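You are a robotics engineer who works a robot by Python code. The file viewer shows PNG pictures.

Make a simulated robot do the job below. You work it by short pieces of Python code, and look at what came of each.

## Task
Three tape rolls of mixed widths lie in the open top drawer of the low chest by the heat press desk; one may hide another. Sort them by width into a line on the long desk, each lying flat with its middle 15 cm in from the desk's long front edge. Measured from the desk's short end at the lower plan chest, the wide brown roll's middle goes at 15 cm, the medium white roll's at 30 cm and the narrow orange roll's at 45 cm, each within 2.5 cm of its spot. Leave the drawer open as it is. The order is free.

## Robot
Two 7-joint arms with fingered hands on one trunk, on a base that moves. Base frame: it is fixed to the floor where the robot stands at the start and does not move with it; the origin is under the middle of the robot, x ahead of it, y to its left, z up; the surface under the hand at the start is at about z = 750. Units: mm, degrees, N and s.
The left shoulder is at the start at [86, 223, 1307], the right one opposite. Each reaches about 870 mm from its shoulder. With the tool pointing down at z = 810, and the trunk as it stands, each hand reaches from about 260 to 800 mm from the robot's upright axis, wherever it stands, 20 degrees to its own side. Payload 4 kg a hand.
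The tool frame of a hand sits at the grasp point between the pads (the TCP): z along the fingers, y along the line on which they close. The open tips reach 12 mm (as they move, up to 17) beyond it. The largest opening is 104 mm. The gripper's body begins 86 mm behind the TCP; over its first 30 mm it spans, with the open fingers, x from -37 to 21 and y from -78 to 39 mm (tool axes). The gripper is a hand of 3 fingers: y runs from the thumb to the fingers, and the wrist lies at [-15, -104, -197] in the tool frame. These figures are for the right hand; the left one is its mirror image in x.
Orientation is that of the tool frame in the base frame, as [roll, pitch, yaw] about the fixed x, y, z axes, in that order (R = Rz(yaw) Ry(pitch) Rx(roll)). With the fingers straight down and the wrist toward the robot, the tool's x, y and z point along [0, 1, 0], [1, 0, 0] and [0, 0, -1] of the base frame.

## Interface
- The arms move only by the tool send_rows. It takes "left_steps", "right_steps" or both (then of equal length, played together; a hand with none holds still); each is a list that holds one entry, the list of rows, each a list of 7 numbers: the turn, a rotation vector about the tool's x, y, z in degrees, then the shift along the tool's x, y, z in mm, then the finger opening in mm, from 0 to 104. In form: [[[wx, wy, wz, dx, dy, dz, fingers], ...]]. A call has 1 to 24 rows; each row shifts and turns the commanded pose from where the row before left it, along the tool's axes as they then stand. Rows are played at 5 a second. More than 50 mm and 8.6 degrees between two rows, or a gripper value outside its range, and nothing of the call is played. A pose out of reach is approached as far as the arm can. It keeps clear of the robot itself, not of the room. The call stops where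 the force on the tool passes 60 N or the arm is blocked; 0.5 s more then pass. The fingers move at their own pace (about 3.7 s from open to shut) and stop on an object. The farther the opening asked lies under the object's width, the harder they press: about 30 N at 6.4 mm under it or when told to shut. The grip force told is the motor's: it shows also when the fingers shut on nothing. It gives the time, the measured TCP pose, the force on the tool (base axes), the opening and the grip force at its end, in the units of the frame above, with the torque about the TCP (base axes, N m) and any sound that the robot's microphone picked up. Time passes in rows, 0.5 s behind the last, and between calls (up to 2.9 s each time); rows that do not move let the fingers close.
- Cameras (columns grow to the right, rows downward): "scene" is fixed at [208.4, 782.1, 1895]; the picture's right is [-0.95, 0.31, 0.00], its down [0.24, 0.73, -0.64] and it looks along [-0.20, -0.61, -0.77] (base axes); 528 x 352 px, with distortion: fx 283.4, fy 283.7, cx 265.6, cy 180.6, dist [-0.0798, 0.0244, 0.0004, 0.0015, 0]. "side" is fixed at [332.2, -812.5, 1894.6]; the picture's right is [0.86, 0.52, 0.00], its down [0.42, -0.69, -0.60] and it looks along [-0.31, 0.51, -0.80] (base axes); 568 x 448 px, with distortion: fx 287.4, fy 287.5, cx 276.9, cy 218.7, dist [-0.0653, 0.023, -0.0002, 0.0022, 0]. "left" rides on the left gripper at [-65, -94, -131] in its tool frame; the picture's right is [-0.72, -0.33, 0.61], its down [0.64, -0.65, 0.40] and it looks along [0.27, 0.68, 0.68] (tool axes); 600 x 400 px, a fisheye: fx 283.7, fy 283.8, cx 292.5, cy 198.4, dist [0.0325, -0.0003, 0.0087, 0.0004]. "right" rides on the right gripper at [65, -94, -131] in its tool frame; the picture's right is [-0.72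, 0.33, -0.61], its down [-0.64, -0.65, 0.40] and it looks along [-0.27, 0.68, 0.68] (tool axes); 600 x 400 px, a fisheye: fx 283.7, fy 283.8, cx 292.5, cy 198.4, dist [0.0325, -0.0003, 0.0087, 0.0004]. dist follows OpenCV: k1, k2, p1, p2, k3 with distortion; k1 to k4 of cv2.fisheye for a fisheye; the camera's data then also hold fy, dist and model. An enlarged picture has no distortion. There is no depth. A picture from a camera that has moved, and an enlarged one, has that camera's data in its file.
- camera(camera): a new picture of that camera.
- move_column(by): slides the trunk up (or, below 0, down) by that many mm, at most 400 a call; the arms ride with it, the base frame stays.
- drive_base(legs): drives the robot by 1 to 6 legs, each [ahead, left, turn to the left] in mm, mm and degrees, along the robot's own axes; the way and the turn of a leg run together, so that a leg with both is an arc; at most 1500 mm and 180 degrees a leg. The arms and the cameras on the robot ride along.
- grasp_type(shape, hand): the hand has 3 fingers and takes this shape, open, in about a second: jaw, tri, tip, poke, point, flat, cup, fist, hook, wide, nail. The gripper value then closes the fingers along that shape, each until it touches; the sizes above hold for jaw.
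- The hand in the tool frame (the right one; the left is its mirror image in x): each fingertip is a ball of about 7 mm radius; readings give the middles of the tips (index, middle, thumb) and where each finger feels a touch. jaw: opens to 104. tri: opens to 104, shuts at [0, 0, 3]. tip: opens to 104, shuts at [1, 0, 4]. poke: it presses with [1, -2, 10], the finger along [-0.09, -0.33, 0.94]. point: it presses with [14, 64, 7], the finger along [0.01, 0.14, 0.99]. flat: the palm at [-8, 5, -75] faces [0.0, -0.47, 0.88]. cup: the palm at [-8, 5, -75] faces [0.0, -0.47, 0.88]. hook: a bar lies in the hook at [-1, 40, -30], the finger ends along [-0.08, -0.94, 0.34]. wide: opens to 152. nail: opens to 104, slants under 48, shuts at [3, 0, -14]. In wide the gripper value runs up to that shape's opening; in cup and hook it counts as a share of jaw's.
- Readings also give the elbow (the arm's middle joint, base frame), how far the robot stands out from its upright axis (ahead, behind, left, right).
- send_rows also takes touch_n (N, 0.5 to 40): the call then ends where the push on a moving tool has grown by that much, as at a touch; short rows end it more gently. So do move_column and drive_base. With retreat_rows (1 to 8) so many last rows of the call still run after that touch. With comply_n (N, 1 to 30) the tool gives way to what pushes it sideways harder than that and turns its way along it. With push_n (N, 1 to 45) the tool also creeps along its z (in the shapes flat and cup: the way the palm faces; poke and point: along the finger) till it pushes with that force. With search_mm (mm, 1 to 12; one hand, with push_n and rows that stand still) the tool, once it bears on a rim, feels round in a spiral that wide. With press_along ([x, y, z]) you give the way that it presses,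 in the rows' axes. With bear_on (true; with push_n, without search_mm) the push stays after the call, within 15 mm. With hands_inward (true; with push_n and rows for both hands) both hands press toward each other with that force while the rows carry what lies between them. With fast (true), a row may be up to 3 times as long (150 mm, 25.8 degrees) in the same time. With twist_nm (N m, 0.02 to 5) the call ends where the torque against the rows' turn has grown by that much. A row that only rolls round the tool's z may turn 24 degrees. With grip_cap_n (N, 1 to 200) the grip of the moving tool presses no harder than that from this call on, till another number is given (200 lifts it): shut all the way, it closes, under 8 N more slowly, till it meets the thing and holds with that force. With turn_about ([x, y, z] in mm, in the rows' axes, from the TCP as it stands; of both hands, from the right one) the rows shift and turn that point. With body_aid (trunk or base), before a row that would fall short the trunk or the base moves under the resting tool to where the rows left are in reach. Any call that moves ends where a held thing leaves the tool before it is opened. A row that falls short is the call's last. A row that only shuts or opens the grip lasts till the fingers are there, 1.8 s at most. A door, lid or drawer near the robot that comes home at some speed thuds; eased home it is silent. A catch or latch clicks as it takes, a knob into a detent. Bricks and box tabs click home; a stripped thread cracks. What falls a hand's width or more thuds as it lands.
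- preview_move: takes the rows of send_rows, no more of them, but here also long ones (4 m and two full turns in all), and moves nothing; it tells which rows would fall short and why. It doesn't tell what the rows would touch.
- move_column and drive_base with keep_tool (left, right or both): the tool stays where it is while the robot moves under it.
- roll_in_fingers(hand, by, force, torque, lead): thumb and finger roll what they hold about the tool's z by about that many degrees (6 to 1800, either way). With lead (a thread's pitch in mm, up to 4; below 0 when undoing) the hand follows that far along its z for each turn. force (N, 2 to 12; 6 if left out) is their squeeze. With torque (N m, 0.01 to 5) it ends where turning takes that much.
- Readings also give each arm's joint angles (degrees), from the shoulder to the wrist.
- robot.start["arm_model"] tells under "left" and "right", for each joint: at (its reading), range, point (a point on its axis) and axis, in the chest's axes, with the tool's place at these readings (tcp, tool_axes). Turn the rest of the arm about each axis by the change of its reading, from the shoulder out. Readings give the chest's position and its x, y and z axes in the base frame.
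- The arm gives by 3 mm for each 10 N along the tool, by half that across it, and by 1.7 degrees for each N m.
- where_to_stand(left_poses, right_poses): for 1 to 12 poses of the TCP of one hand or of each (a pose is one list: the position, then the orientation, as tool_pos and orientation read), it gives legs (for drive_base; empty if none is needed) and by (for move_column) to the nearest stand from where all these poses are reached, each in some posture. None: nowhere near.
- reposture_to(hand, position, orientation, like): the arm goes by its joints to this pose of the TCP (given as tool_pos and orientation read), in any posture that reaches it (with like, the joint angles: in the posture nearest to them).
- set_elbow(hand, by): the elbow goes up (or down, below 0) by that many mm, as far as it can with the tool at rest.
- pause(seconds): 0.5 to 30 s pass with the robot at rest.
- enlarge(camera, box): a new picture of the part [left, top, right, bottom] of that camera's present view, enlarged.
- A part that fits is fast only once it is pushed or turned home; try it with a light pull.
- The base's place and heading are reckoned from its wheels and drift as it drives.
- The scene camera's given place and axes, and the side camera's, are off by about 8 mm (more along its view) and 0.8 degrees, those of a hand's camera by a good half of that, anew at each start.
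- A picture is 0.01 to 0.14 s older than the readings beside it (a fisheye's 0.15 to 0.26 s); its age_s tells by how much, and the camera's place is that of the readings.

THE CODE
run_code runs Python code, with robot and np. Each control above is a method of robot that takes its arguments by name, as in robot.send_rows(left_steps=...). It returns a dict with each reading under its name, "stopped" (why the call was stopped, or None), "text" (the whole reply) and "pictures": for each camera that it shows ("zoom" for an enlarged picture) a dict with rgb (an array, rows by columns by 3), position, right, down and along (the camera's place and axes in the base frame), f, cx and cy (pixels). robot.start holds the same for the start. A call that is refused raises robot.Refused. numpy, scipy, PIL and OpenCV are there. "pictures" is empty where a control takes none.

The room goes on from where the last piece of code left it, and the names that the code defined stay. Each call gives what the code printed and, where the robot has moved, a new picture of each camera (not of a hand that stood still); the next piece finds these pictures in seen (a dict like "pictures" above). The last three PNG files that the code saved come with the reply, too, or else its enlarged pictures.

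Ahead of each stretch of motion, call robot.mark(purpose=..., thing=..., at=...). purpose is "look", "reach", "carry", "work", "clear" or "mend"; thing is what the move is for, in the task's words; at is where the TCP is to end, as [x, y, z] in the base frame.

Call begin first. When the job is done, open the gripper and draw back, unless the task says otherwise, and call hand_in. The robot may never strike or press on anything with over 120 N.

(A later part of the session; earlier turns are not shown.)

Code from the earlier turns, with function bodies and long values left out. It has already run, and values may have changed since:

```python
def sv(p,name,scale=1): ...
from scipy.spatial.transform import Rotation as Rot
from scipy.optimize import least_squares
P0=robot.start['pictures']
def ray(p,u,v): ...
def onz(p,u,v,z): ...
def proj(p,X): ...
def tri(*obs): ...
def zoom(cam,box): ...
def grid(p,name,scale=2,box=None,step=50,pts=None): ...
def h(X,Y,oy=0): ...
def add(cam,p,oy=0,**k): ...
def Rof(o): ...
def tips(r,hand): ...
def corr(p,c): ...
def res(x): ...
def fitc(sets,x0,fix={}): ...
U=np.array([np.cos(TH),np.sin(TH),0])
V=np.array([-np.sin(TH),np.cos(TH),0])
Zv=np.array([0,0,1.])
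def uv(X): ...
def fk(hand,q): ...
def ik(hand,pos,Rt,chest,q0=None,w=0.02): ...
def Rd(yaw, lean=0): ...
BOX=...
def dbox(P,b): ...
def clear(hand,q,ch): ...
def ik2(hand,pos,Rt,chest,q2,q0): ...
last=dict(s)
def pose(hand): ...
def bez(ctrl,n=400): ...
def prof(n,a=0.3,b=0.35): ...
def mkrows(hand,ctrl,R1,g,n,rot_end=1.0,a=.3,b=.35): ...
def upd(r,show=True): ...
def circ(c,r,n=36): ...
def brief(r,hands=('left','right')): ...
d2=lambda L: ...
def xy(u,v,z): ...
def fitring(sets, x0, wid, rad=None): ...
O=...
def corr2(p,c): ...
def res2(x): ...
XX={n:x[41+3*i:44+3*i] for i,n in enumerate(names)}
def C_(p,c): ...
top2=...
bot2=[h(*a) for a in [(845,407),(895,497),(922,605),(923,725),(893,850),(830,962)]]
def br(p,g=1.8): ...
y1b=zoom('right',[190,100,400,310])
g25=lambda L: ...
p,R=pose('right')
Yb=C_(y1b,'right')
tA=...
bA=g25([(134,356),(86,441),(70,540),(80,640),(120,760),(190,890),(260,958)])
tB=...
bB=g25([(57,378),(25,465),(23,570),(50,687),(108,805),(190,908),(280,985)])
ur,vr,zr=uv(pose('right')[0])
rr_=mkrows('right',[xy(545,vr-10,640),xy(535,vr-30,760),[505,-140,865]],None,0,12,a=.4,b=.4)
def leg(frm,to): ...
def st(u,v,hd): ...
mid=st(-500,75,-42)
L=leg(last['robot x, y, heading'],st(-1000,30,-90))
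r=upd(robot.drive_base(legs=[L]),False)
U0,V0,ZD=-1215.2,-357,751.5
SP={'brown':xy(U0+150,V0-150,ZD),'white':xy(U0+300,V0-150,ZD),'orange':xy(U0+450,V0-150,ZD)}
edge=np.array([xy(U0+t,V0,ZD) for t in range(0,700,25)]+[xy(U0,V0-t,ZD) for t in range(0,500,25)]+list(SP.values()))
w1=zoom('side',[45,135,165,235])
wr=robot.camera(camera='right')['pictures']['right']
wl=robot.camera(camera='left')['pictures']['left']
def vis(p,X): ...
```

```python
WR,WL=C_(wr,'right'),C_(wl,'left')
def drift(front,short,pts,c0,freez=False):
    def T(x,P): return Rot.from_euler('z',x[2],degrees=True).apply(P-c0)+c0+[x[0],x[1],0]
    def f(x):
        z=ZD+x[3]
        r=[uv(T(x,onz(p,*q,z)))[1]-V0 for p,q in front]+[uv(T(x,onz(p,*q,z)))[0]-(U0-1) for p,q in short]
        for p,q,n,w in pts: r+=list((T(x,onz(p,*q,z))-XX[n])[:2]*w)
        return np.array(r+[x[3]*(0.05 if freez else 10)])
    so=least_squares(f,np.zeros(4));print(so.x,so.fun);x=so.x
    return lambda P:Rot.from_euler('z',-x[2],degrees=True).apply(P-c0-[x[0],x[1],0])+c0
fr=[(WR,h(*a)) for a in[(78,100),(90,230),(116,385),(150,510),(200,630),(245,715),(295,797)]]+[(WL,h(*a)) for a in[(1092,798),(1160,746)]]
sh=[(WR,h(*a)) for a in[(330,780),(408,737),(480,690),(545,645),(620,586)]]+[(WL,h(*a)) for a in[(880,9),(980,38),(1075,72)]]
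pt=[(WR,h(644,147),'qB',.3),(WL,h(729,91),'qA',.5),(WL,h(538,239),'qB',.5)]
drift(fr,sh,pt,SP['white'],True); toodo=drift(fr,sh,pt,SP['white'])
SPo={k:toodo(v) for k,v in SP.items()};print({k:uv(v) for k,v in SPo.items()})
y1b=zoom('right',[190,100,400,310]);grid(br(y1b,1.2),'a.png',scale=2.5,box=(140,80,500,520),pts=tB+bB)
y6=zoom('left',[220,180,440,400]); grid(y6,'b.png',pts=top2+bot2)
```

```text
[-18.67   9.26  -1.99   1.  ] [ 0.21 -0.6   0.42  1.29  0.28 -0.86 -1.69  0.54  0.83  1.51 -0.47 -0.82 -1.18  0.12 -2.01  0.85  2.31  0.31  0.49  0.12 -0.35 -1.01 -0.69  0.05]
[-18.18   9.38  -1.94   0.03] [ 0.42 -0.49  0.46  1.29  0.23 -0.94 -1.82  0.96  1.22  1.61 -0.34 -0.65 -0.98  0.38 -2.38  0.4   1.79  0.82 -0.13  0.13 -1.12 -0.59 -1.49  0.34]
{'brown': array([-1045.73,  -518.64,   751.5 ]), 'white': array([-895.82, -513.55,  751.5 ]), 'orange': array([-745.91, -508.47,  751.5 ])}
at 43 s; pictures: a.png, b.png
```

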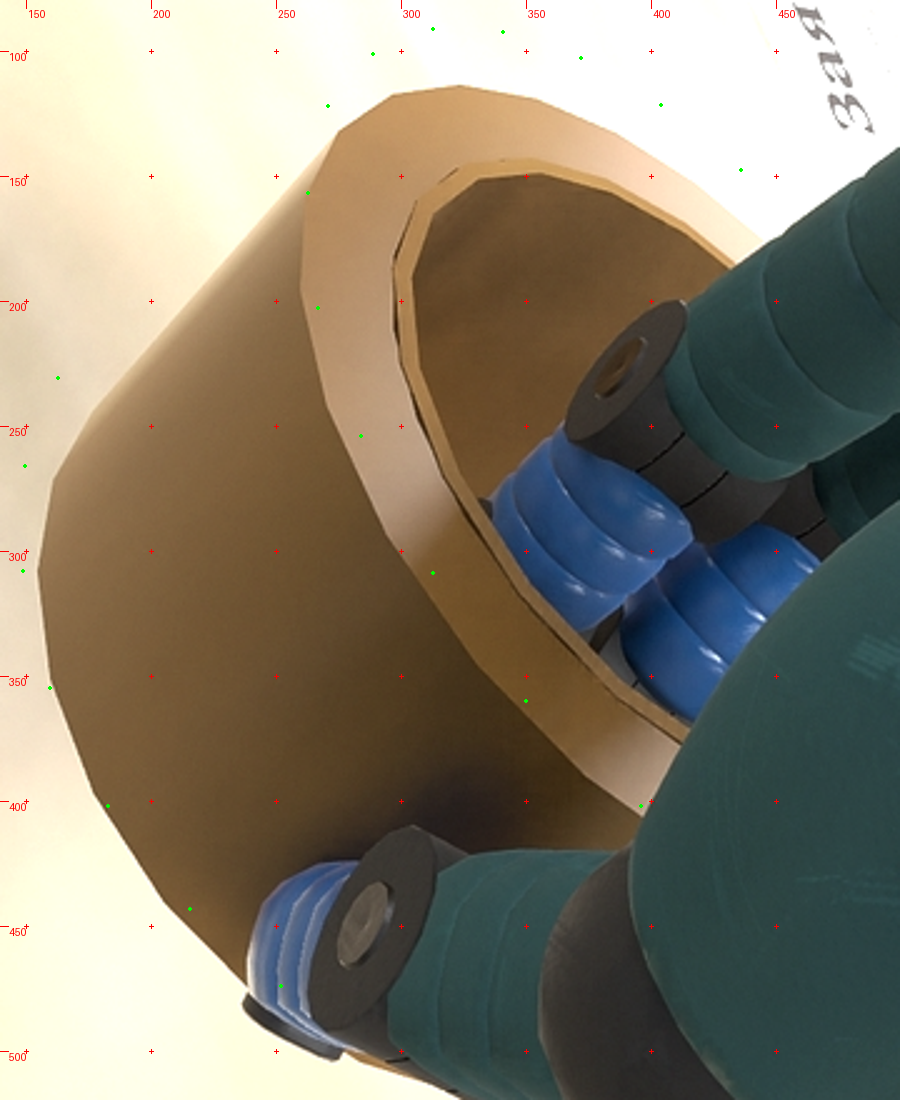

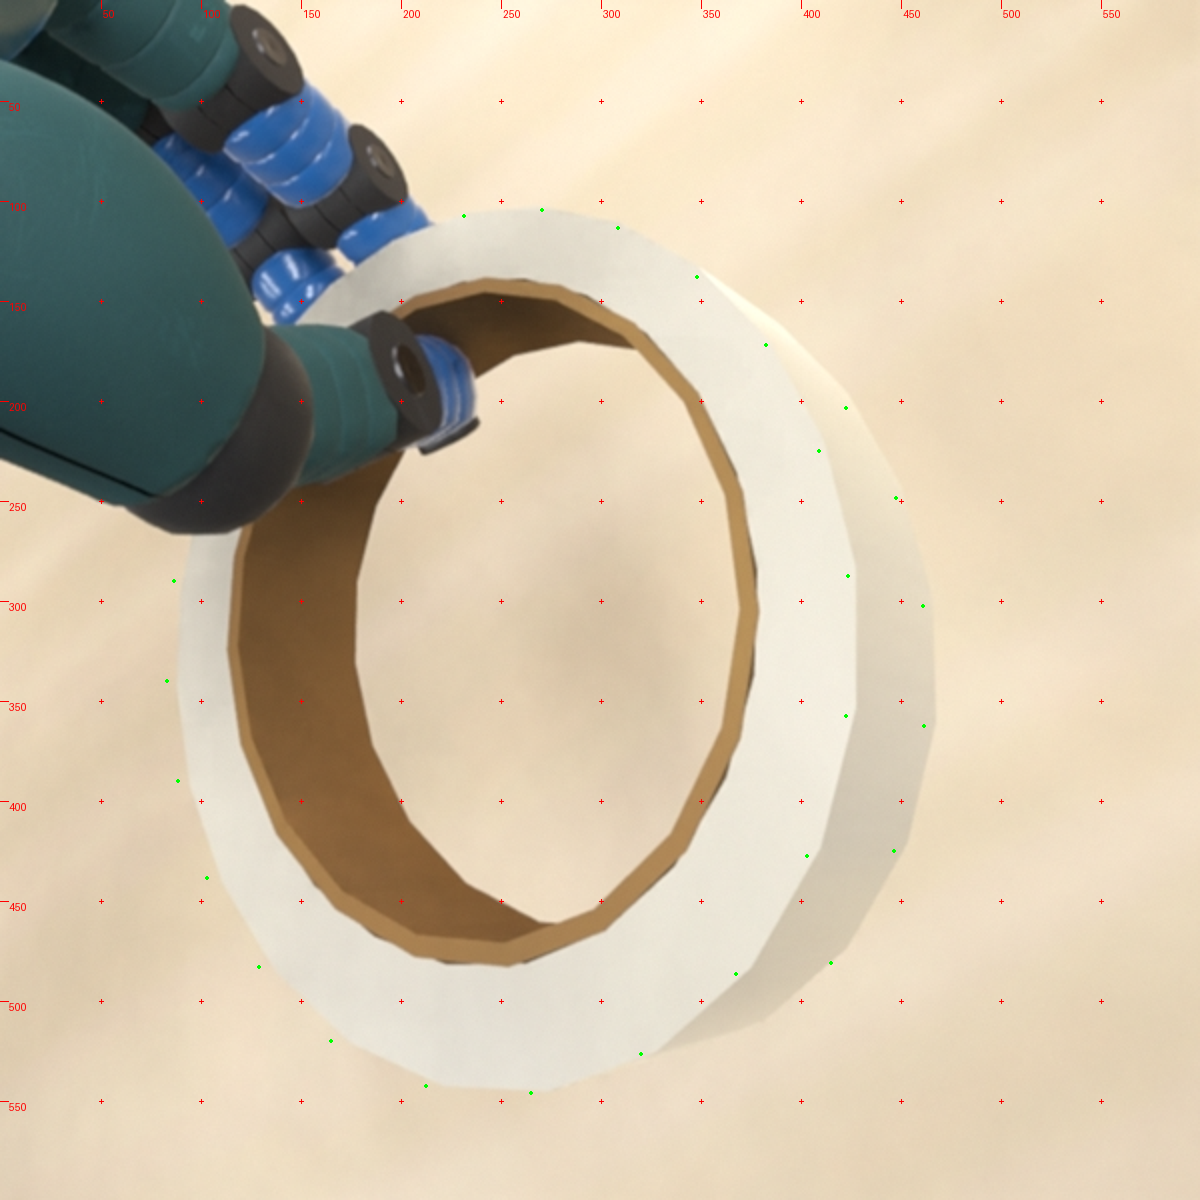

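```python
p,R=pose('right');Yb=C_(y1b,'right')
tC=g25([(460,85),(393,95),(338,132),(305,200),(301,295),(327,405),(387,535),(478,665),(585,775),(535,99),(615,133),(692,181)]);bC=g25([(95,410),(53,480),(38,573),(50,680),(94,793),(165,902),(240,978)])
c,n,rad,e=fitring([(Yb,'top',tC),(Yb,'bot',bC)],p+41*R[:,1]+[0,0,30],48,47.6);print(R.T@(c-p),R.T@n,rad,e,'top above TCP',(c-p)@n)
ax=np.cross(n,Zv);ang=np.arcsin(np.linalg.norm(ax));print(np.degrees(ang))
Rbl=Rot.from_rotvec(ax/np.linalg.norm(ax)*ang).as_matrix()@R
offb=R.T@(c-48*n-p); tb_=SPo['brown']-Rbl@offb
pl_,Rl=pose('left'); offw=np.array([-0.5,-42.5,13.5]); tw_=SPo['white']-Rl@offw
print(uv(tb_),uv(tw_))
if np.degrees(ang)<12:
    robot.mark(purpose='carry',thing='wide brown roll and medium white roll',at=[float(v) for v in tb_])
    rr_=mkrows('right',[tb_+[0,0,60],tb_+[0,0,10]],Rbl,0,9,rot_end=.8,b=.55)
    rl=mkrows('left',[tw_+[0,0,60],tw_+[0,0,9]],None,0,9,b=.55)
    pv=robot.preview_move(left_steps=[rl],right_steps=[rr_])['text'];print(pv)
    if pv.startswith('every'):
        r=upd(robot.send_rows(left_steps=[rl],right_steps=[rr_]),False);brief(r)
        print(pose('right')[0]-tb_,pose('left')[0]-tw_)
        y1b=zoom('right',[190,100,400,310]);grid(br(y1b,1.2),'a.png',scale=2.5,box=(140,80,500,520),pts=tC+bC)
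        w1=zoom('side',[65,150,145,220]);grid(w1,'b.png',pts=proj(C_(w1,'side'),np.vstack([circ(SP['brown']+[0,0,58],47.6),circ(SP['white']+[0,0,34],47.6)])))
```

```text
[ -2.49  44.57 -21.19] [ 0.07  0.11 -0.99] 47.59968844020772 0.05933251342231855 top above TCP 25.900857535282167
7.933406854666564
[-1064.45  -480.95   773.6 ] [-895.19 -555.96  765.3 ]
every row is in reach
left fingertips at the last pose, as now bent (base frame): [[-961.0, -454.0, 769.0], [-944.0, -456.0, 770.0], [-952.0, -435.0, 770.0]]
right fingertips at the last pose, as now bent (base frame): [[-1102.0, -363.0, 783.0], [-1118.0, -370.0, 782.0], [-1116.0, -344.0, 780.0]]
t 45.5 stopped None base [-992.3, 146.6, -96.2] chest [-991.7, 142.1, 1102.6]
left ('tool_pos', [-952.7, -448.3, 772.9]) ('orientation', [179.6, 0.1, -6.5]) ('force', [0.1, -0.2, -0.3]) ('wrist_torque', [-0.04, 0.0, 0.0]) ('gripper_width', 2.6) ('finger_force', 30.0) ('shape', 'jaw') ('fingertips', [[-5.6, 7.0, 3.4], [10.6, 7.3, 3.3], [0.2, -12.9, 2.8]]) ('touch', [[-6.8, 4.1, 3.3], [9.0, 3.5, 3.6], [-0.6, -8.3, 3.2]]) ('joint angles', [28.8, 23.9, -29.3, 106.4, 12.8, -87.6, 41.0]) ('elbow', [-700.0, -147.5, 855.8])
right ('tool_pos', [-1110.9, -355.0, 785.3]) ('orientation', [173.5, -4.1, 25.7]) ('force', [0.4, 0.1, -1.1]) ('wrist_torque', [0.05, 0.02, 0.01]) ('gripper_width', 9.0) ('finger_force', 30.0) ('shape', 'jaw') ('fingertips', [[5.1, 12.1, 3.7], [-12.4, 13.2, 3.1], [-1.1, -11.5, 3.0]]) ('touch', [[5.6, 8.1, 2.8], [-13.2, 8.9, 3.3], [-1.9, -7.0, 2.9]]) ('joint angles', [39.9, 52.7, -55.2, 121.1, 36.1, -56.7, 45.1]) ('elbow', [-1460.2, -76.6, 963.3])
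{"left joints allow a turn about the tool's z of": [210.0, -70.0], "right joints allow a turn about the tool's z of": [70.0, -210.0]}
[ 2.21 -0.95 11.7 ] [ 1.01 -0.08  7.6 ]
at 46 s; pictures: scene, right, left, side, a.png, b.png
```

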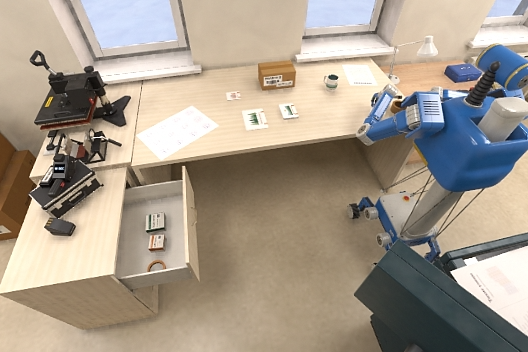

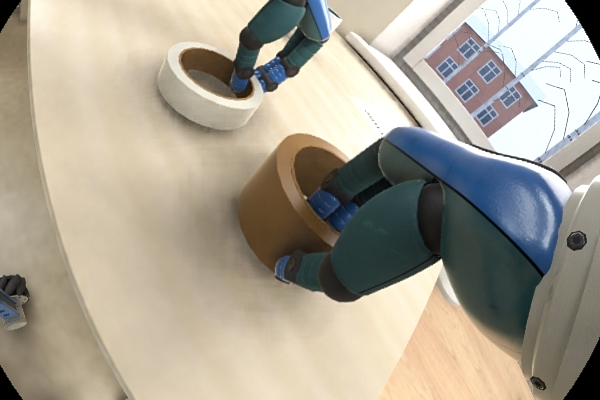

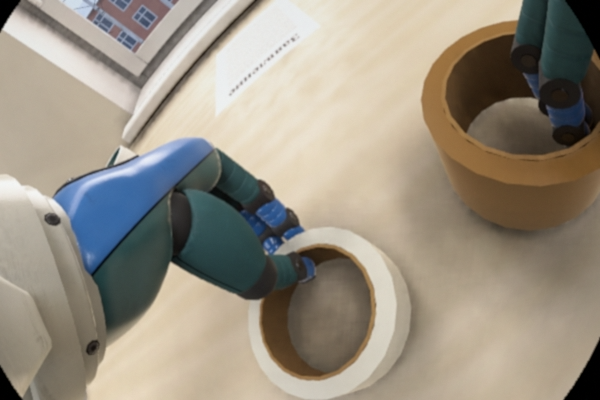

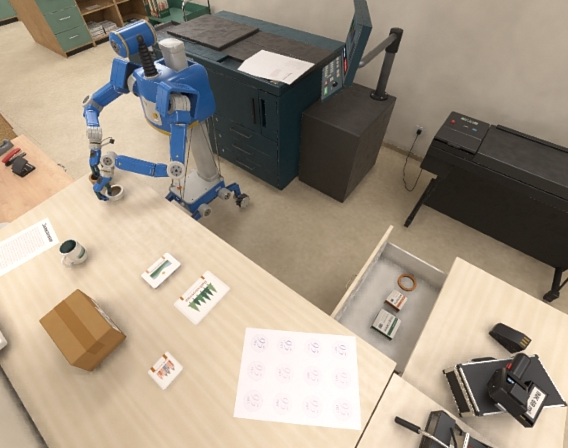

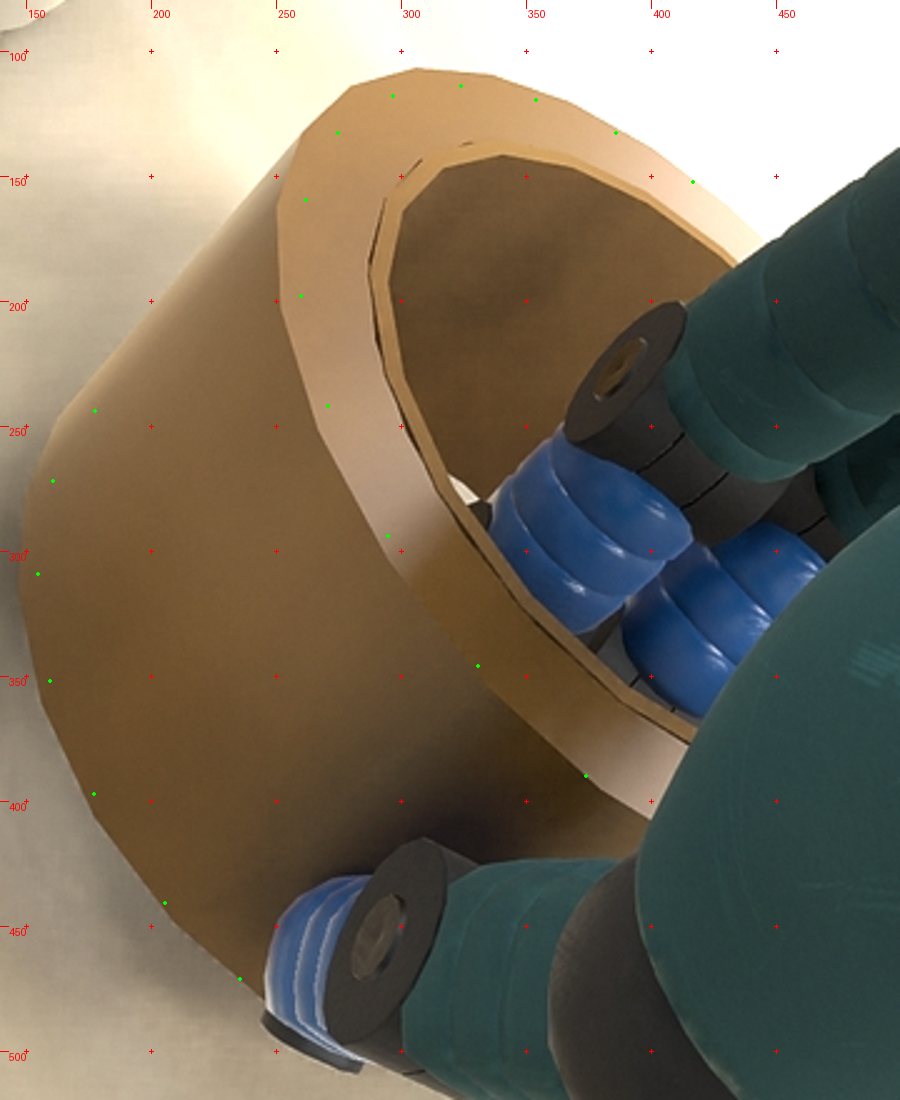

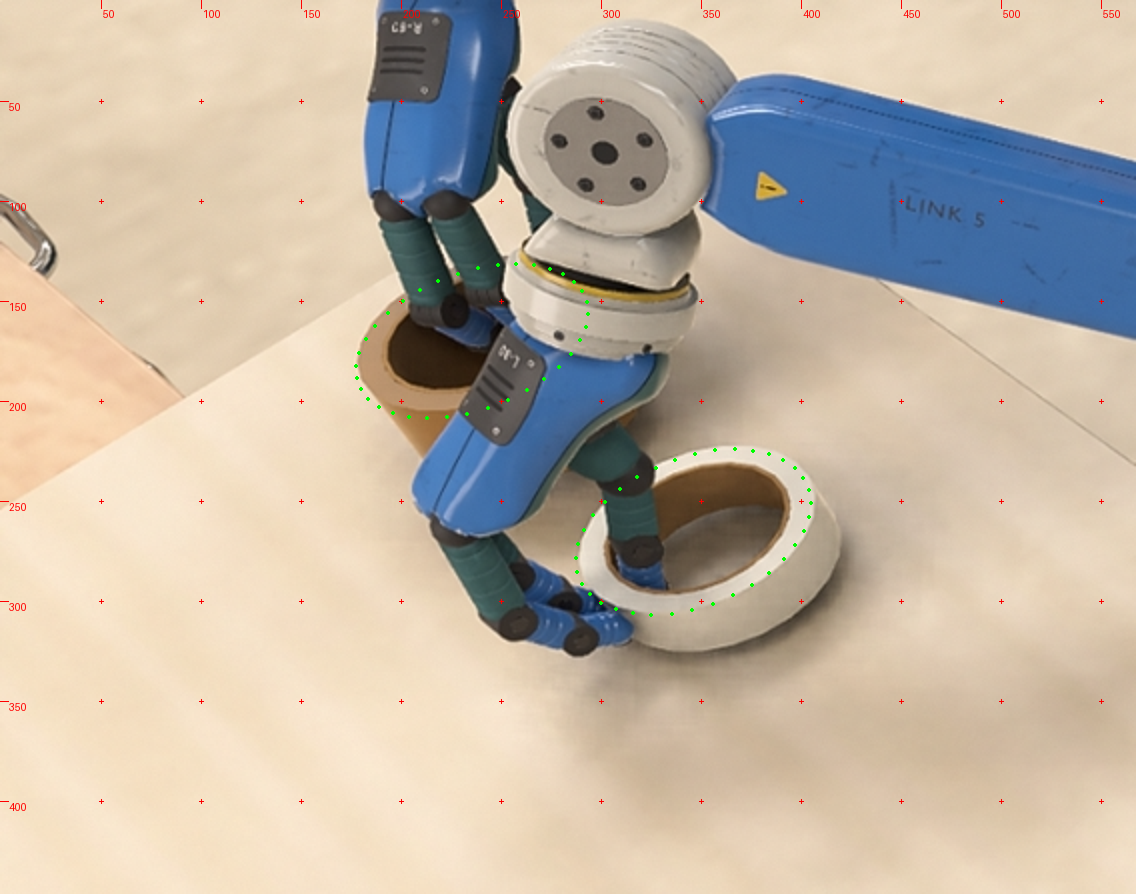

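```python
def lower(hand,d,g,step=2.5,tn=3):
    p,R=pose(hand);v=R.T@np.array([0,0,-step]);rows=[[0,0,0,*map(float,v),g]]*int(round(d/step))
    return upd(robot.send_rows(**{hand+'_steps':[rows]},touch_n=tn),False)
robot.mark(purpose='carry',thing='wide brown roll',at=[float(v) for v in tb_])
r=lower('right',17.5,0);brief(r,['right'])
robot.mark(purpose='carry',thing='medium white roll',at=[float(v) for v in tw_])
r=lower('left',12.5,0);brief(r,['left'])
y1=zoom('right',[145,20,305,150]); y2=zoom('left',[400,10,600,250])
```

```text
t 47.5 stopped stopped in row 7 (right hand): the force on the tool changed by as much as was asked; the commanded pose now lies on the row's line, as far along as the tool got base [-992.3, 146.6, -96.2] chest [-991.7, 142.4, 1102.6]
right ('tool_pos', [-1111.7, -354.1, 772.0]) ('orientation', [173.5, -4.1, 25.7]) ('force', [-0.3, -0.2, -0.5]) ('wrist_torque', [0.06, 0.01, -0.02]) ('gripper_width', 9.6) ('finger_force', 30.3) ('shape', 'jaw') ('fingertips', [[1.6, 10.7, 2.9], [-9.7, 12.6, 3.0], [-2.2, -10.0, 1.6]]) ('touch', [[1.0, 8.6, 2.6], [-9.8, 10.2, 3.2], [-4.1, -5.9, 2.2]]) ('joint angles', [38.7, 52.2, -55.7, 120.1, 34.8, -55.4, 44.8]) ('elbow', [-1460.7, -73.9, 958.8])
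{"right joints allow a turn about the tool's z of": [100.0, -210.0], 'stopped in row 7 (right hand)': "the force on the tool changed by as much as was asked; the commanded pose now lies on the row's line, as far along as the tool got"}
t 49.1 stopped stopped in row 5 (left hand): the force on the tool changed by as much as was asked; the commanded pose now lies on the row's line, as far along as the tool got base [-992.3, 146.6, -96.2] chest [-991.7, 142.4, 1102.6]
left ('tool_pos', [-954.7, -447.2, 766.6]) ('orientation', [179.7, 0.1, -6.5]) ('force', [-0.5, 0.4, -0.7]) ('wrist_torque', [-0.02, -0.02, 0.01]) ('gripper_width', 2.6) ('finger_force', 29.6) ('shape', 'jaw') ('fingertips', [[-5.6, 7.0, 3.4], [10.6, 7.3, 3.3], [0.2, -12.9, 2.8]]) ('touch', [[-6.6, 4.4, 3.2], [9.0, 3.3, 4.4], [-1.2, -8.0, 2.3]]) ('joint angles', [28.3, 23.7, -29.7, 105.9, 12.3, -86.8, 41.0]) ('elbow', [-697.4, -145.4, 854.6])
{"left joints allow a turn about the tool's z of": [210.0, -70.0], 'stopped in row 5 (left hand)': "the force on the tool changed by as much as was asked; the commanded pose now lies on the row's line, as far along as the tool got"}
at 49 s; pictures: scene, right, left, side, 106_zoom.png, 107_zoom.png
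```

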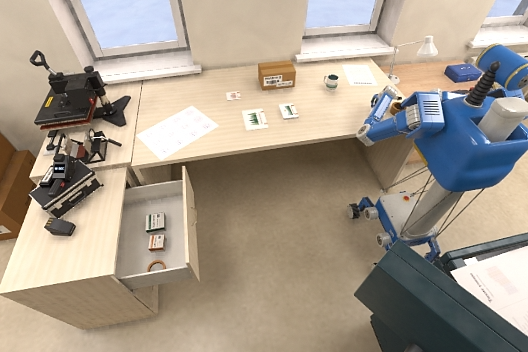

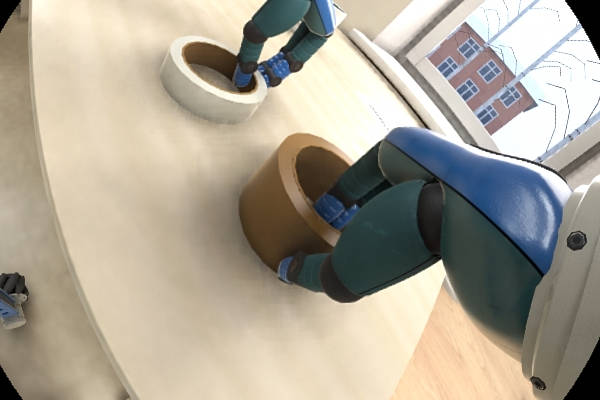

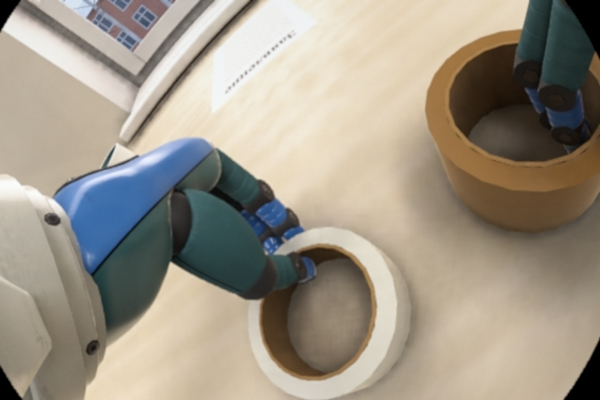

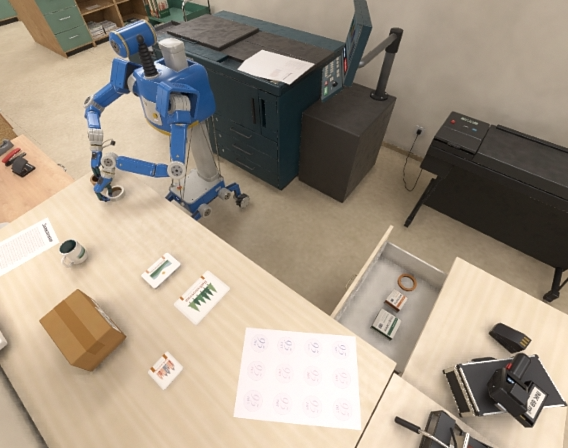

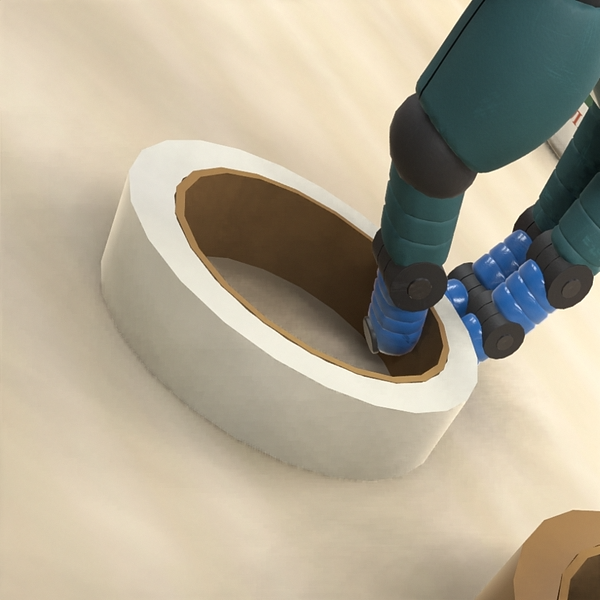

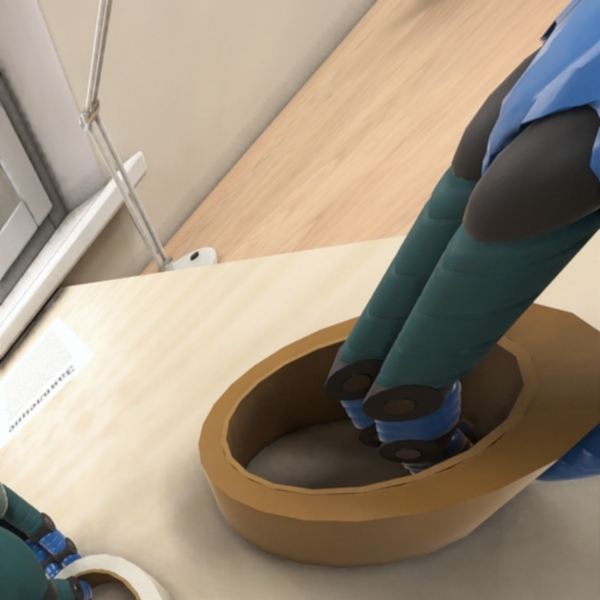

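```python
pL,RL=pose('left');pR,RR=pose('right')
robot.mark(purpose='clear',thing='wide brown roll and medium white roll',at=[float(v) for v in pR+[0,0,95]])
r=upd(robot.send_rows(left_steps=[[[0,0,0,0,0,0,32]]],right_steps=[[[0,0,0,0,0,0,26]]]),False);brief(r)
if r['left_gripper_width']>24 and r['right_gripper_width']>21:
    rl=mkrows('left',[pL+[0,0,50],pL+[0,0,80]+35*U],None,32,9,a=.5)
    rr_=mkrows('right',[pR+[0,0,70],pR+[0,0,95]-25*U+15*V],None,26,9,a=.5)
    r=upd(robot.send_rows(left_steps=[rl],right_steps=[rr_]),False);brief(r)
    w1=zoom('side',[65,150,145,220]);grid(w1,'b.png',pts=proj(C_(w1,'side'),np.vstack([circ(SP['brown']+[0,0,48],47.6),circ(SP['white']+[0,0,25],47.6)])))
def clear2(hand,q,base,cz):
    Rz=Rot.from_euler('z',base[2],degrees=True)
    pts=Rz.apply(fk(hand,q)[2])+[base[0],base[1],cz];t=np.linspace(0,1,40)[:,None]
    P=np.vstack([pts[1]+(pts[3]-pts[1])*t,pts[3]+(pts[5]-pts[3])*t])
    return {k:int(dbox(P,b)) for k,b in BOX.items()}
for base,cz in[((10,110,-20),1140),((10,110,-20),1155),((20,80,-15),1150),((10,150,-25),1155)]:
    Rz=Rot.from_euler('z',-base[2],degrees=True);q=np.array([30,15,-40,60,0,-50,45.])
    for q2 in(5,12,20):
        q,e=ik2('left',Rz.apply(np.array([610,70,474.])-[base[0],base[1],0]),Rz.as_matrix()@Rd(78),np.array([0,0,cz]),q2,q)
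        print(base,cz,q.round(0),e,clear2('left',q,base,cz))
```

```text
t 50.4 stopped None base [-992.3, 146.6, -96.2] chest [-991.7, 142.4, 1102.7]
left ('tool_pos', [-954.9, -447.0, 766.1]) ('orientation', [179.7, 0.1, -6.5]) ('force', [-0.3, -0.6, -0.8]) ('mean force', [-0.12, -0.19, 0.12]) ('wrist_torque', [0.03, 0.01, 0.01]) ('gripper_width', 32.5) ('finger_force', 0.0) ('shape', 'jaw') ('fingertips', [[-6.8, 22.3, 4.4], [11.2, 23.2, 2.7], [-0.4, -23.6, 3.2]]) ('joint angles', [28.3, 23.6, -29.7, 105.9, 12.3, -86.7, 41.0]) ('elbow', [-698.5, -145.2, 851.7])
right ('tool_pos', [-1111.8, -354.2, 772.1]) ('orientation', [173.4, -4.1, 25.7]) ('force', [-0.6, 0.1, -0.4]) ('mean force', [-0.19, 0.04, 0.08]) ('wrist_torque', [0.01, 0.07, -0.01]) ('gripper_width', 23.8) ('finger_force', 0.1) ('shape', 'jaw') ('fingertips', [[6.6, 19.9, 4.2], [-10.7, 20.4, 3.5], [-0.3, -20.9, 3.5]]) ('joint angles', [38.6, 52.2, -55.7, 120.1, 34.6, -55.4, 44.8]) ('elbow', [-1460.7, -73.9, 958.8])
{"left joints allow a turn about the tool's z of": [210.0, -70.0], "right joints allow a turn about the tool's z of": [110.0, -210.0]}
t 52.6 stopped None base [-992.3, 146.6, -96.2] chest [-991.7, 142.5, 1102.7]
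left ('tool_pos', [-919.3, -452.5, 847.6]) ('orientation', [179.6, 0.1, -6.5]) ('force', [-0.3, 0.4, -0.9]) ('wrist_torque', [0.01, 0.0, 0.01]) ('gripper_width', 32.6) ('finger_force', 0.0) ('shape', 'jaw') ('fingertips', [[-6.8, 22.3, 4.4], [11.2, 23.2, 2.7], [-0.4, -23.6, 3.2]]) ('joint angles', [32.7, 27.5, -21.8, 112.1, 20.0, -96.6, 37.3]) ('elbow', [-682.0, -168.1, 880.2])
right ('tool_pos', [-1136.5, -334.4, 865.9]) ('orientation', [173.3, -4.0, 25.7]) ('force', [-0.4, 0.1, 0.2]) ('wrist_torque', [0.0, 0.02, 0.0]) ('gripper_width', 24.2) ('finger_force', 0.0) ('shape', 'jaw') ('fingertips', [[6.6, 19.9, 4.2], [-10.7, 20.4, 3.5], [-0.3, -20.9, 3.5]]) ('joint angles', [43.6, 61.7, -47.5, 130.5, 48.2, -62.0, 45.3]) ('elbow', [-1490.2, -67.4, 1015.1])
{"left joints allow a turn about the tool's z of": [210.0, -30.0], "right joints allow a turn about the tool's z of": [120.0, -210.0]}
(10, 110, -20) 1140 [ 22.   5. -20.  42. -16. -30.  46.] 0.0 {'front': 64, 'chest': 172, 'desk': 523, 'wall': 85}
(10, 110, -20) 1140 [ 25.  12. -40.  42.  -9. -31.  62.] 0.0 {'front': 73, 'chest': 172, 'desk': 523, 'wall': 85}
(10, 110, -20) 1140 [ 38.  20. -81.  43.   6. -32.  93.] 0.0 {'front': 99, 'chest': 172, 'desk': 523, 'wall': 85}
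(10, 110, -20) 1155 [ 25.   5. -24.  34. -18. -25.  54.] 0.0 {'front': 75, 'chest': 172, 'desk': 523, 'wall': 85}
(10, 110, -20) 1155 [ 30.  12. -52.  34.  -6. -27.  73.] 0.0 {'front': 85, 'chest': 172, 'desk': 523, 'wall': 85}
(10, 110, -20) 1155 [ 41.  16. -90.  35.   8. -27. 100.] 0.2 {'front': 102, 'chest': 172, 'desk': 524, 'wall': 85}
(20, 80, -15) 1150 [ 24.   5. -26.  38. -14. -26.  48.] 0.0 {'front': 70, 'chest': 172, 'desk': 523, 'wall': 85}
(20, 80, -15) 1150 [ 29.  12. -52.  38.  -5. -28.  68.] 0.0 {'front': 81, 'chest': 172, 'desk': 523, 'wall': 85}
(20, 80, -15) 1150 [ 41.  17. -90.  39.   7. -28.  97.] 0.1 {'front': 100, 'chest': 172, 'desk': 524, 'wall': 85}
(10, 150, -25) 1155 [ 25.   5. -22.  34. -21. -27.  60.] 0.0 {'front': 77, 'chest': 172, 'desk': 523, 'wall': 85}
(10, 150, -25) 1155 [ 30.  12. -50.  34.  -9. -30.  77.] 0.0 {'front': 88, 'chest': 172, 'desk': 523, 'wall': 85}
(10, 150, -25) 1155 [ 41.  16. -90.  35.  10. -30. 103.] 0.2 {'front': 105, 'chest': 172, 'desk': 524, 'wall': 85}
at 53 s; pictures: scene, right, left, side, b.png
```

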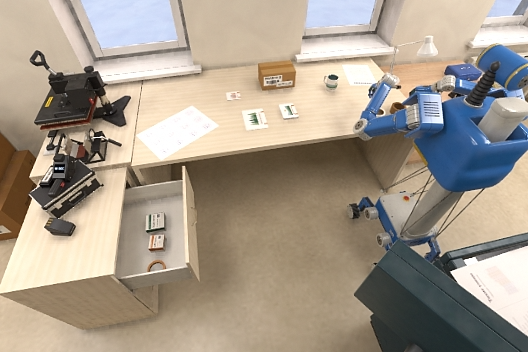

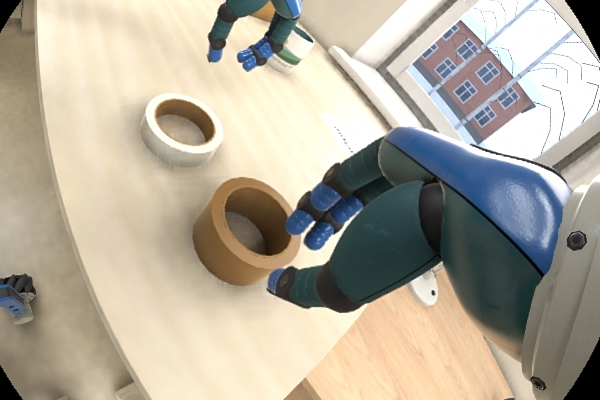

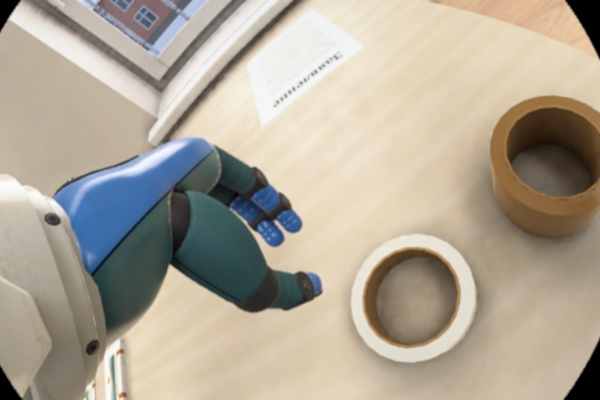

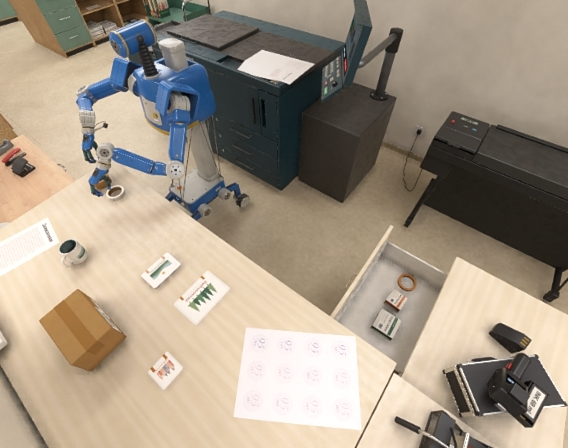

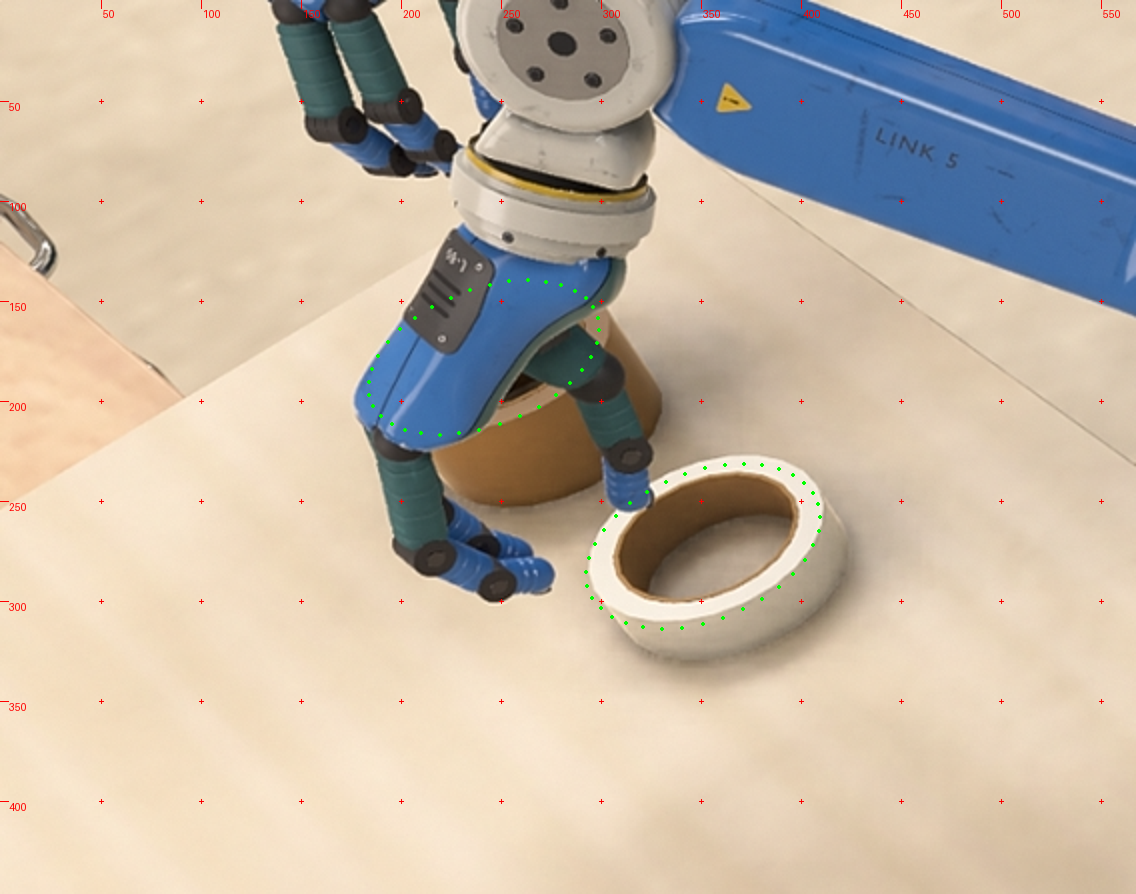

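```python
robot.mark(purpose='reach',thing='narrow orange roll',at=[610,70,475])
r=upd(robot.move_column(by=42),False);print(r['stopped'],r['chest position'])
mid=st(-500,80,-48);goal=[0,105,-18]
legs=[leg(last['robot x, y, heading'],mid),leg(mid,goal)];print(legs)
r=upd(robot.drive_base(legs=legs),False);brief(r)
y4=zoom('left',[350,130,580,330])
model=np.vstack([circ(O[0],O[0][3])]+[XX[k] for k in XX if k[0] in 'og'])
grid(y4,'a.png',pts=proj(C_(y4,'left'),model))
mm=np.vstack([circ(SP['brown']+[0,0,48],47.6),circ(SP['white']+[0,0,25],47.6),edge])
w1=zoom('side',[65,150,145,220]);grid(w1,'b.png',pts=proj(C_(w1,'side'),mm))
w2=zoom('scene',[355,85,435,140]);grid(w2,'c.png',pts=proj(C_(w2,'scene'),mm))
```

```text
None [-993.2, 141.8, 1143.6]
[[138.78350147742975, 497.28267588547965, 41.53], [418.9622158297642, 267.06860372988285, 36.67]]
t 60.0 stopped None base [13.1, 102.3, -18.5] chest [14.7, 98.8, 1143.3]
left ('tool_pos', [611.5, 46.2, 888.9]) ('orientation', [179.8, 0.0, 71.3]) ('force', [0.4, -0.3, -0.5]) ('wrist_torque', [0.02, 0.02, 0.0]) ('gripper_width', 32.6) ('finger_force', 0.2) ('shape', 'jaw') ('fingertips', [[-6.8, 22.3, 4.4], [11.2, 23.2, 2.7], [-0.4, -23.6, 3.2]]) ('joint angles', [32.8, 27.7, -22.0, 112.2, 20.2, -96.6, 37.6]) ('elbow', [384.1, 336.6, 921.1])
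right ('tool_pos', [452.1, -141.1, 908.9]) ('orientation', [173.4, -4.2, 103.6]) ('force', [0.6, 0.1, -0.1]) ('wrist_torque', [-0.03, 0.02, -0.01]) ('gripper_width', 24.2) ('finger_force', 0.0) ('shape', 'jaw') ('fingertips', [[6.6, 19.9, 4.2], [-10.7, 20.4, 3.5], [-0.3, -20.9, 3.5]]) ('joint angles', [44.2, 61.9, -48.1, 130.4, 48.3, -61.8, 45.6]) ('elbow', [117.3, -430.6, 1058.2])
{}
at 60 s; pictures: scene, right, left, side, a.png, b.png, c.png
```

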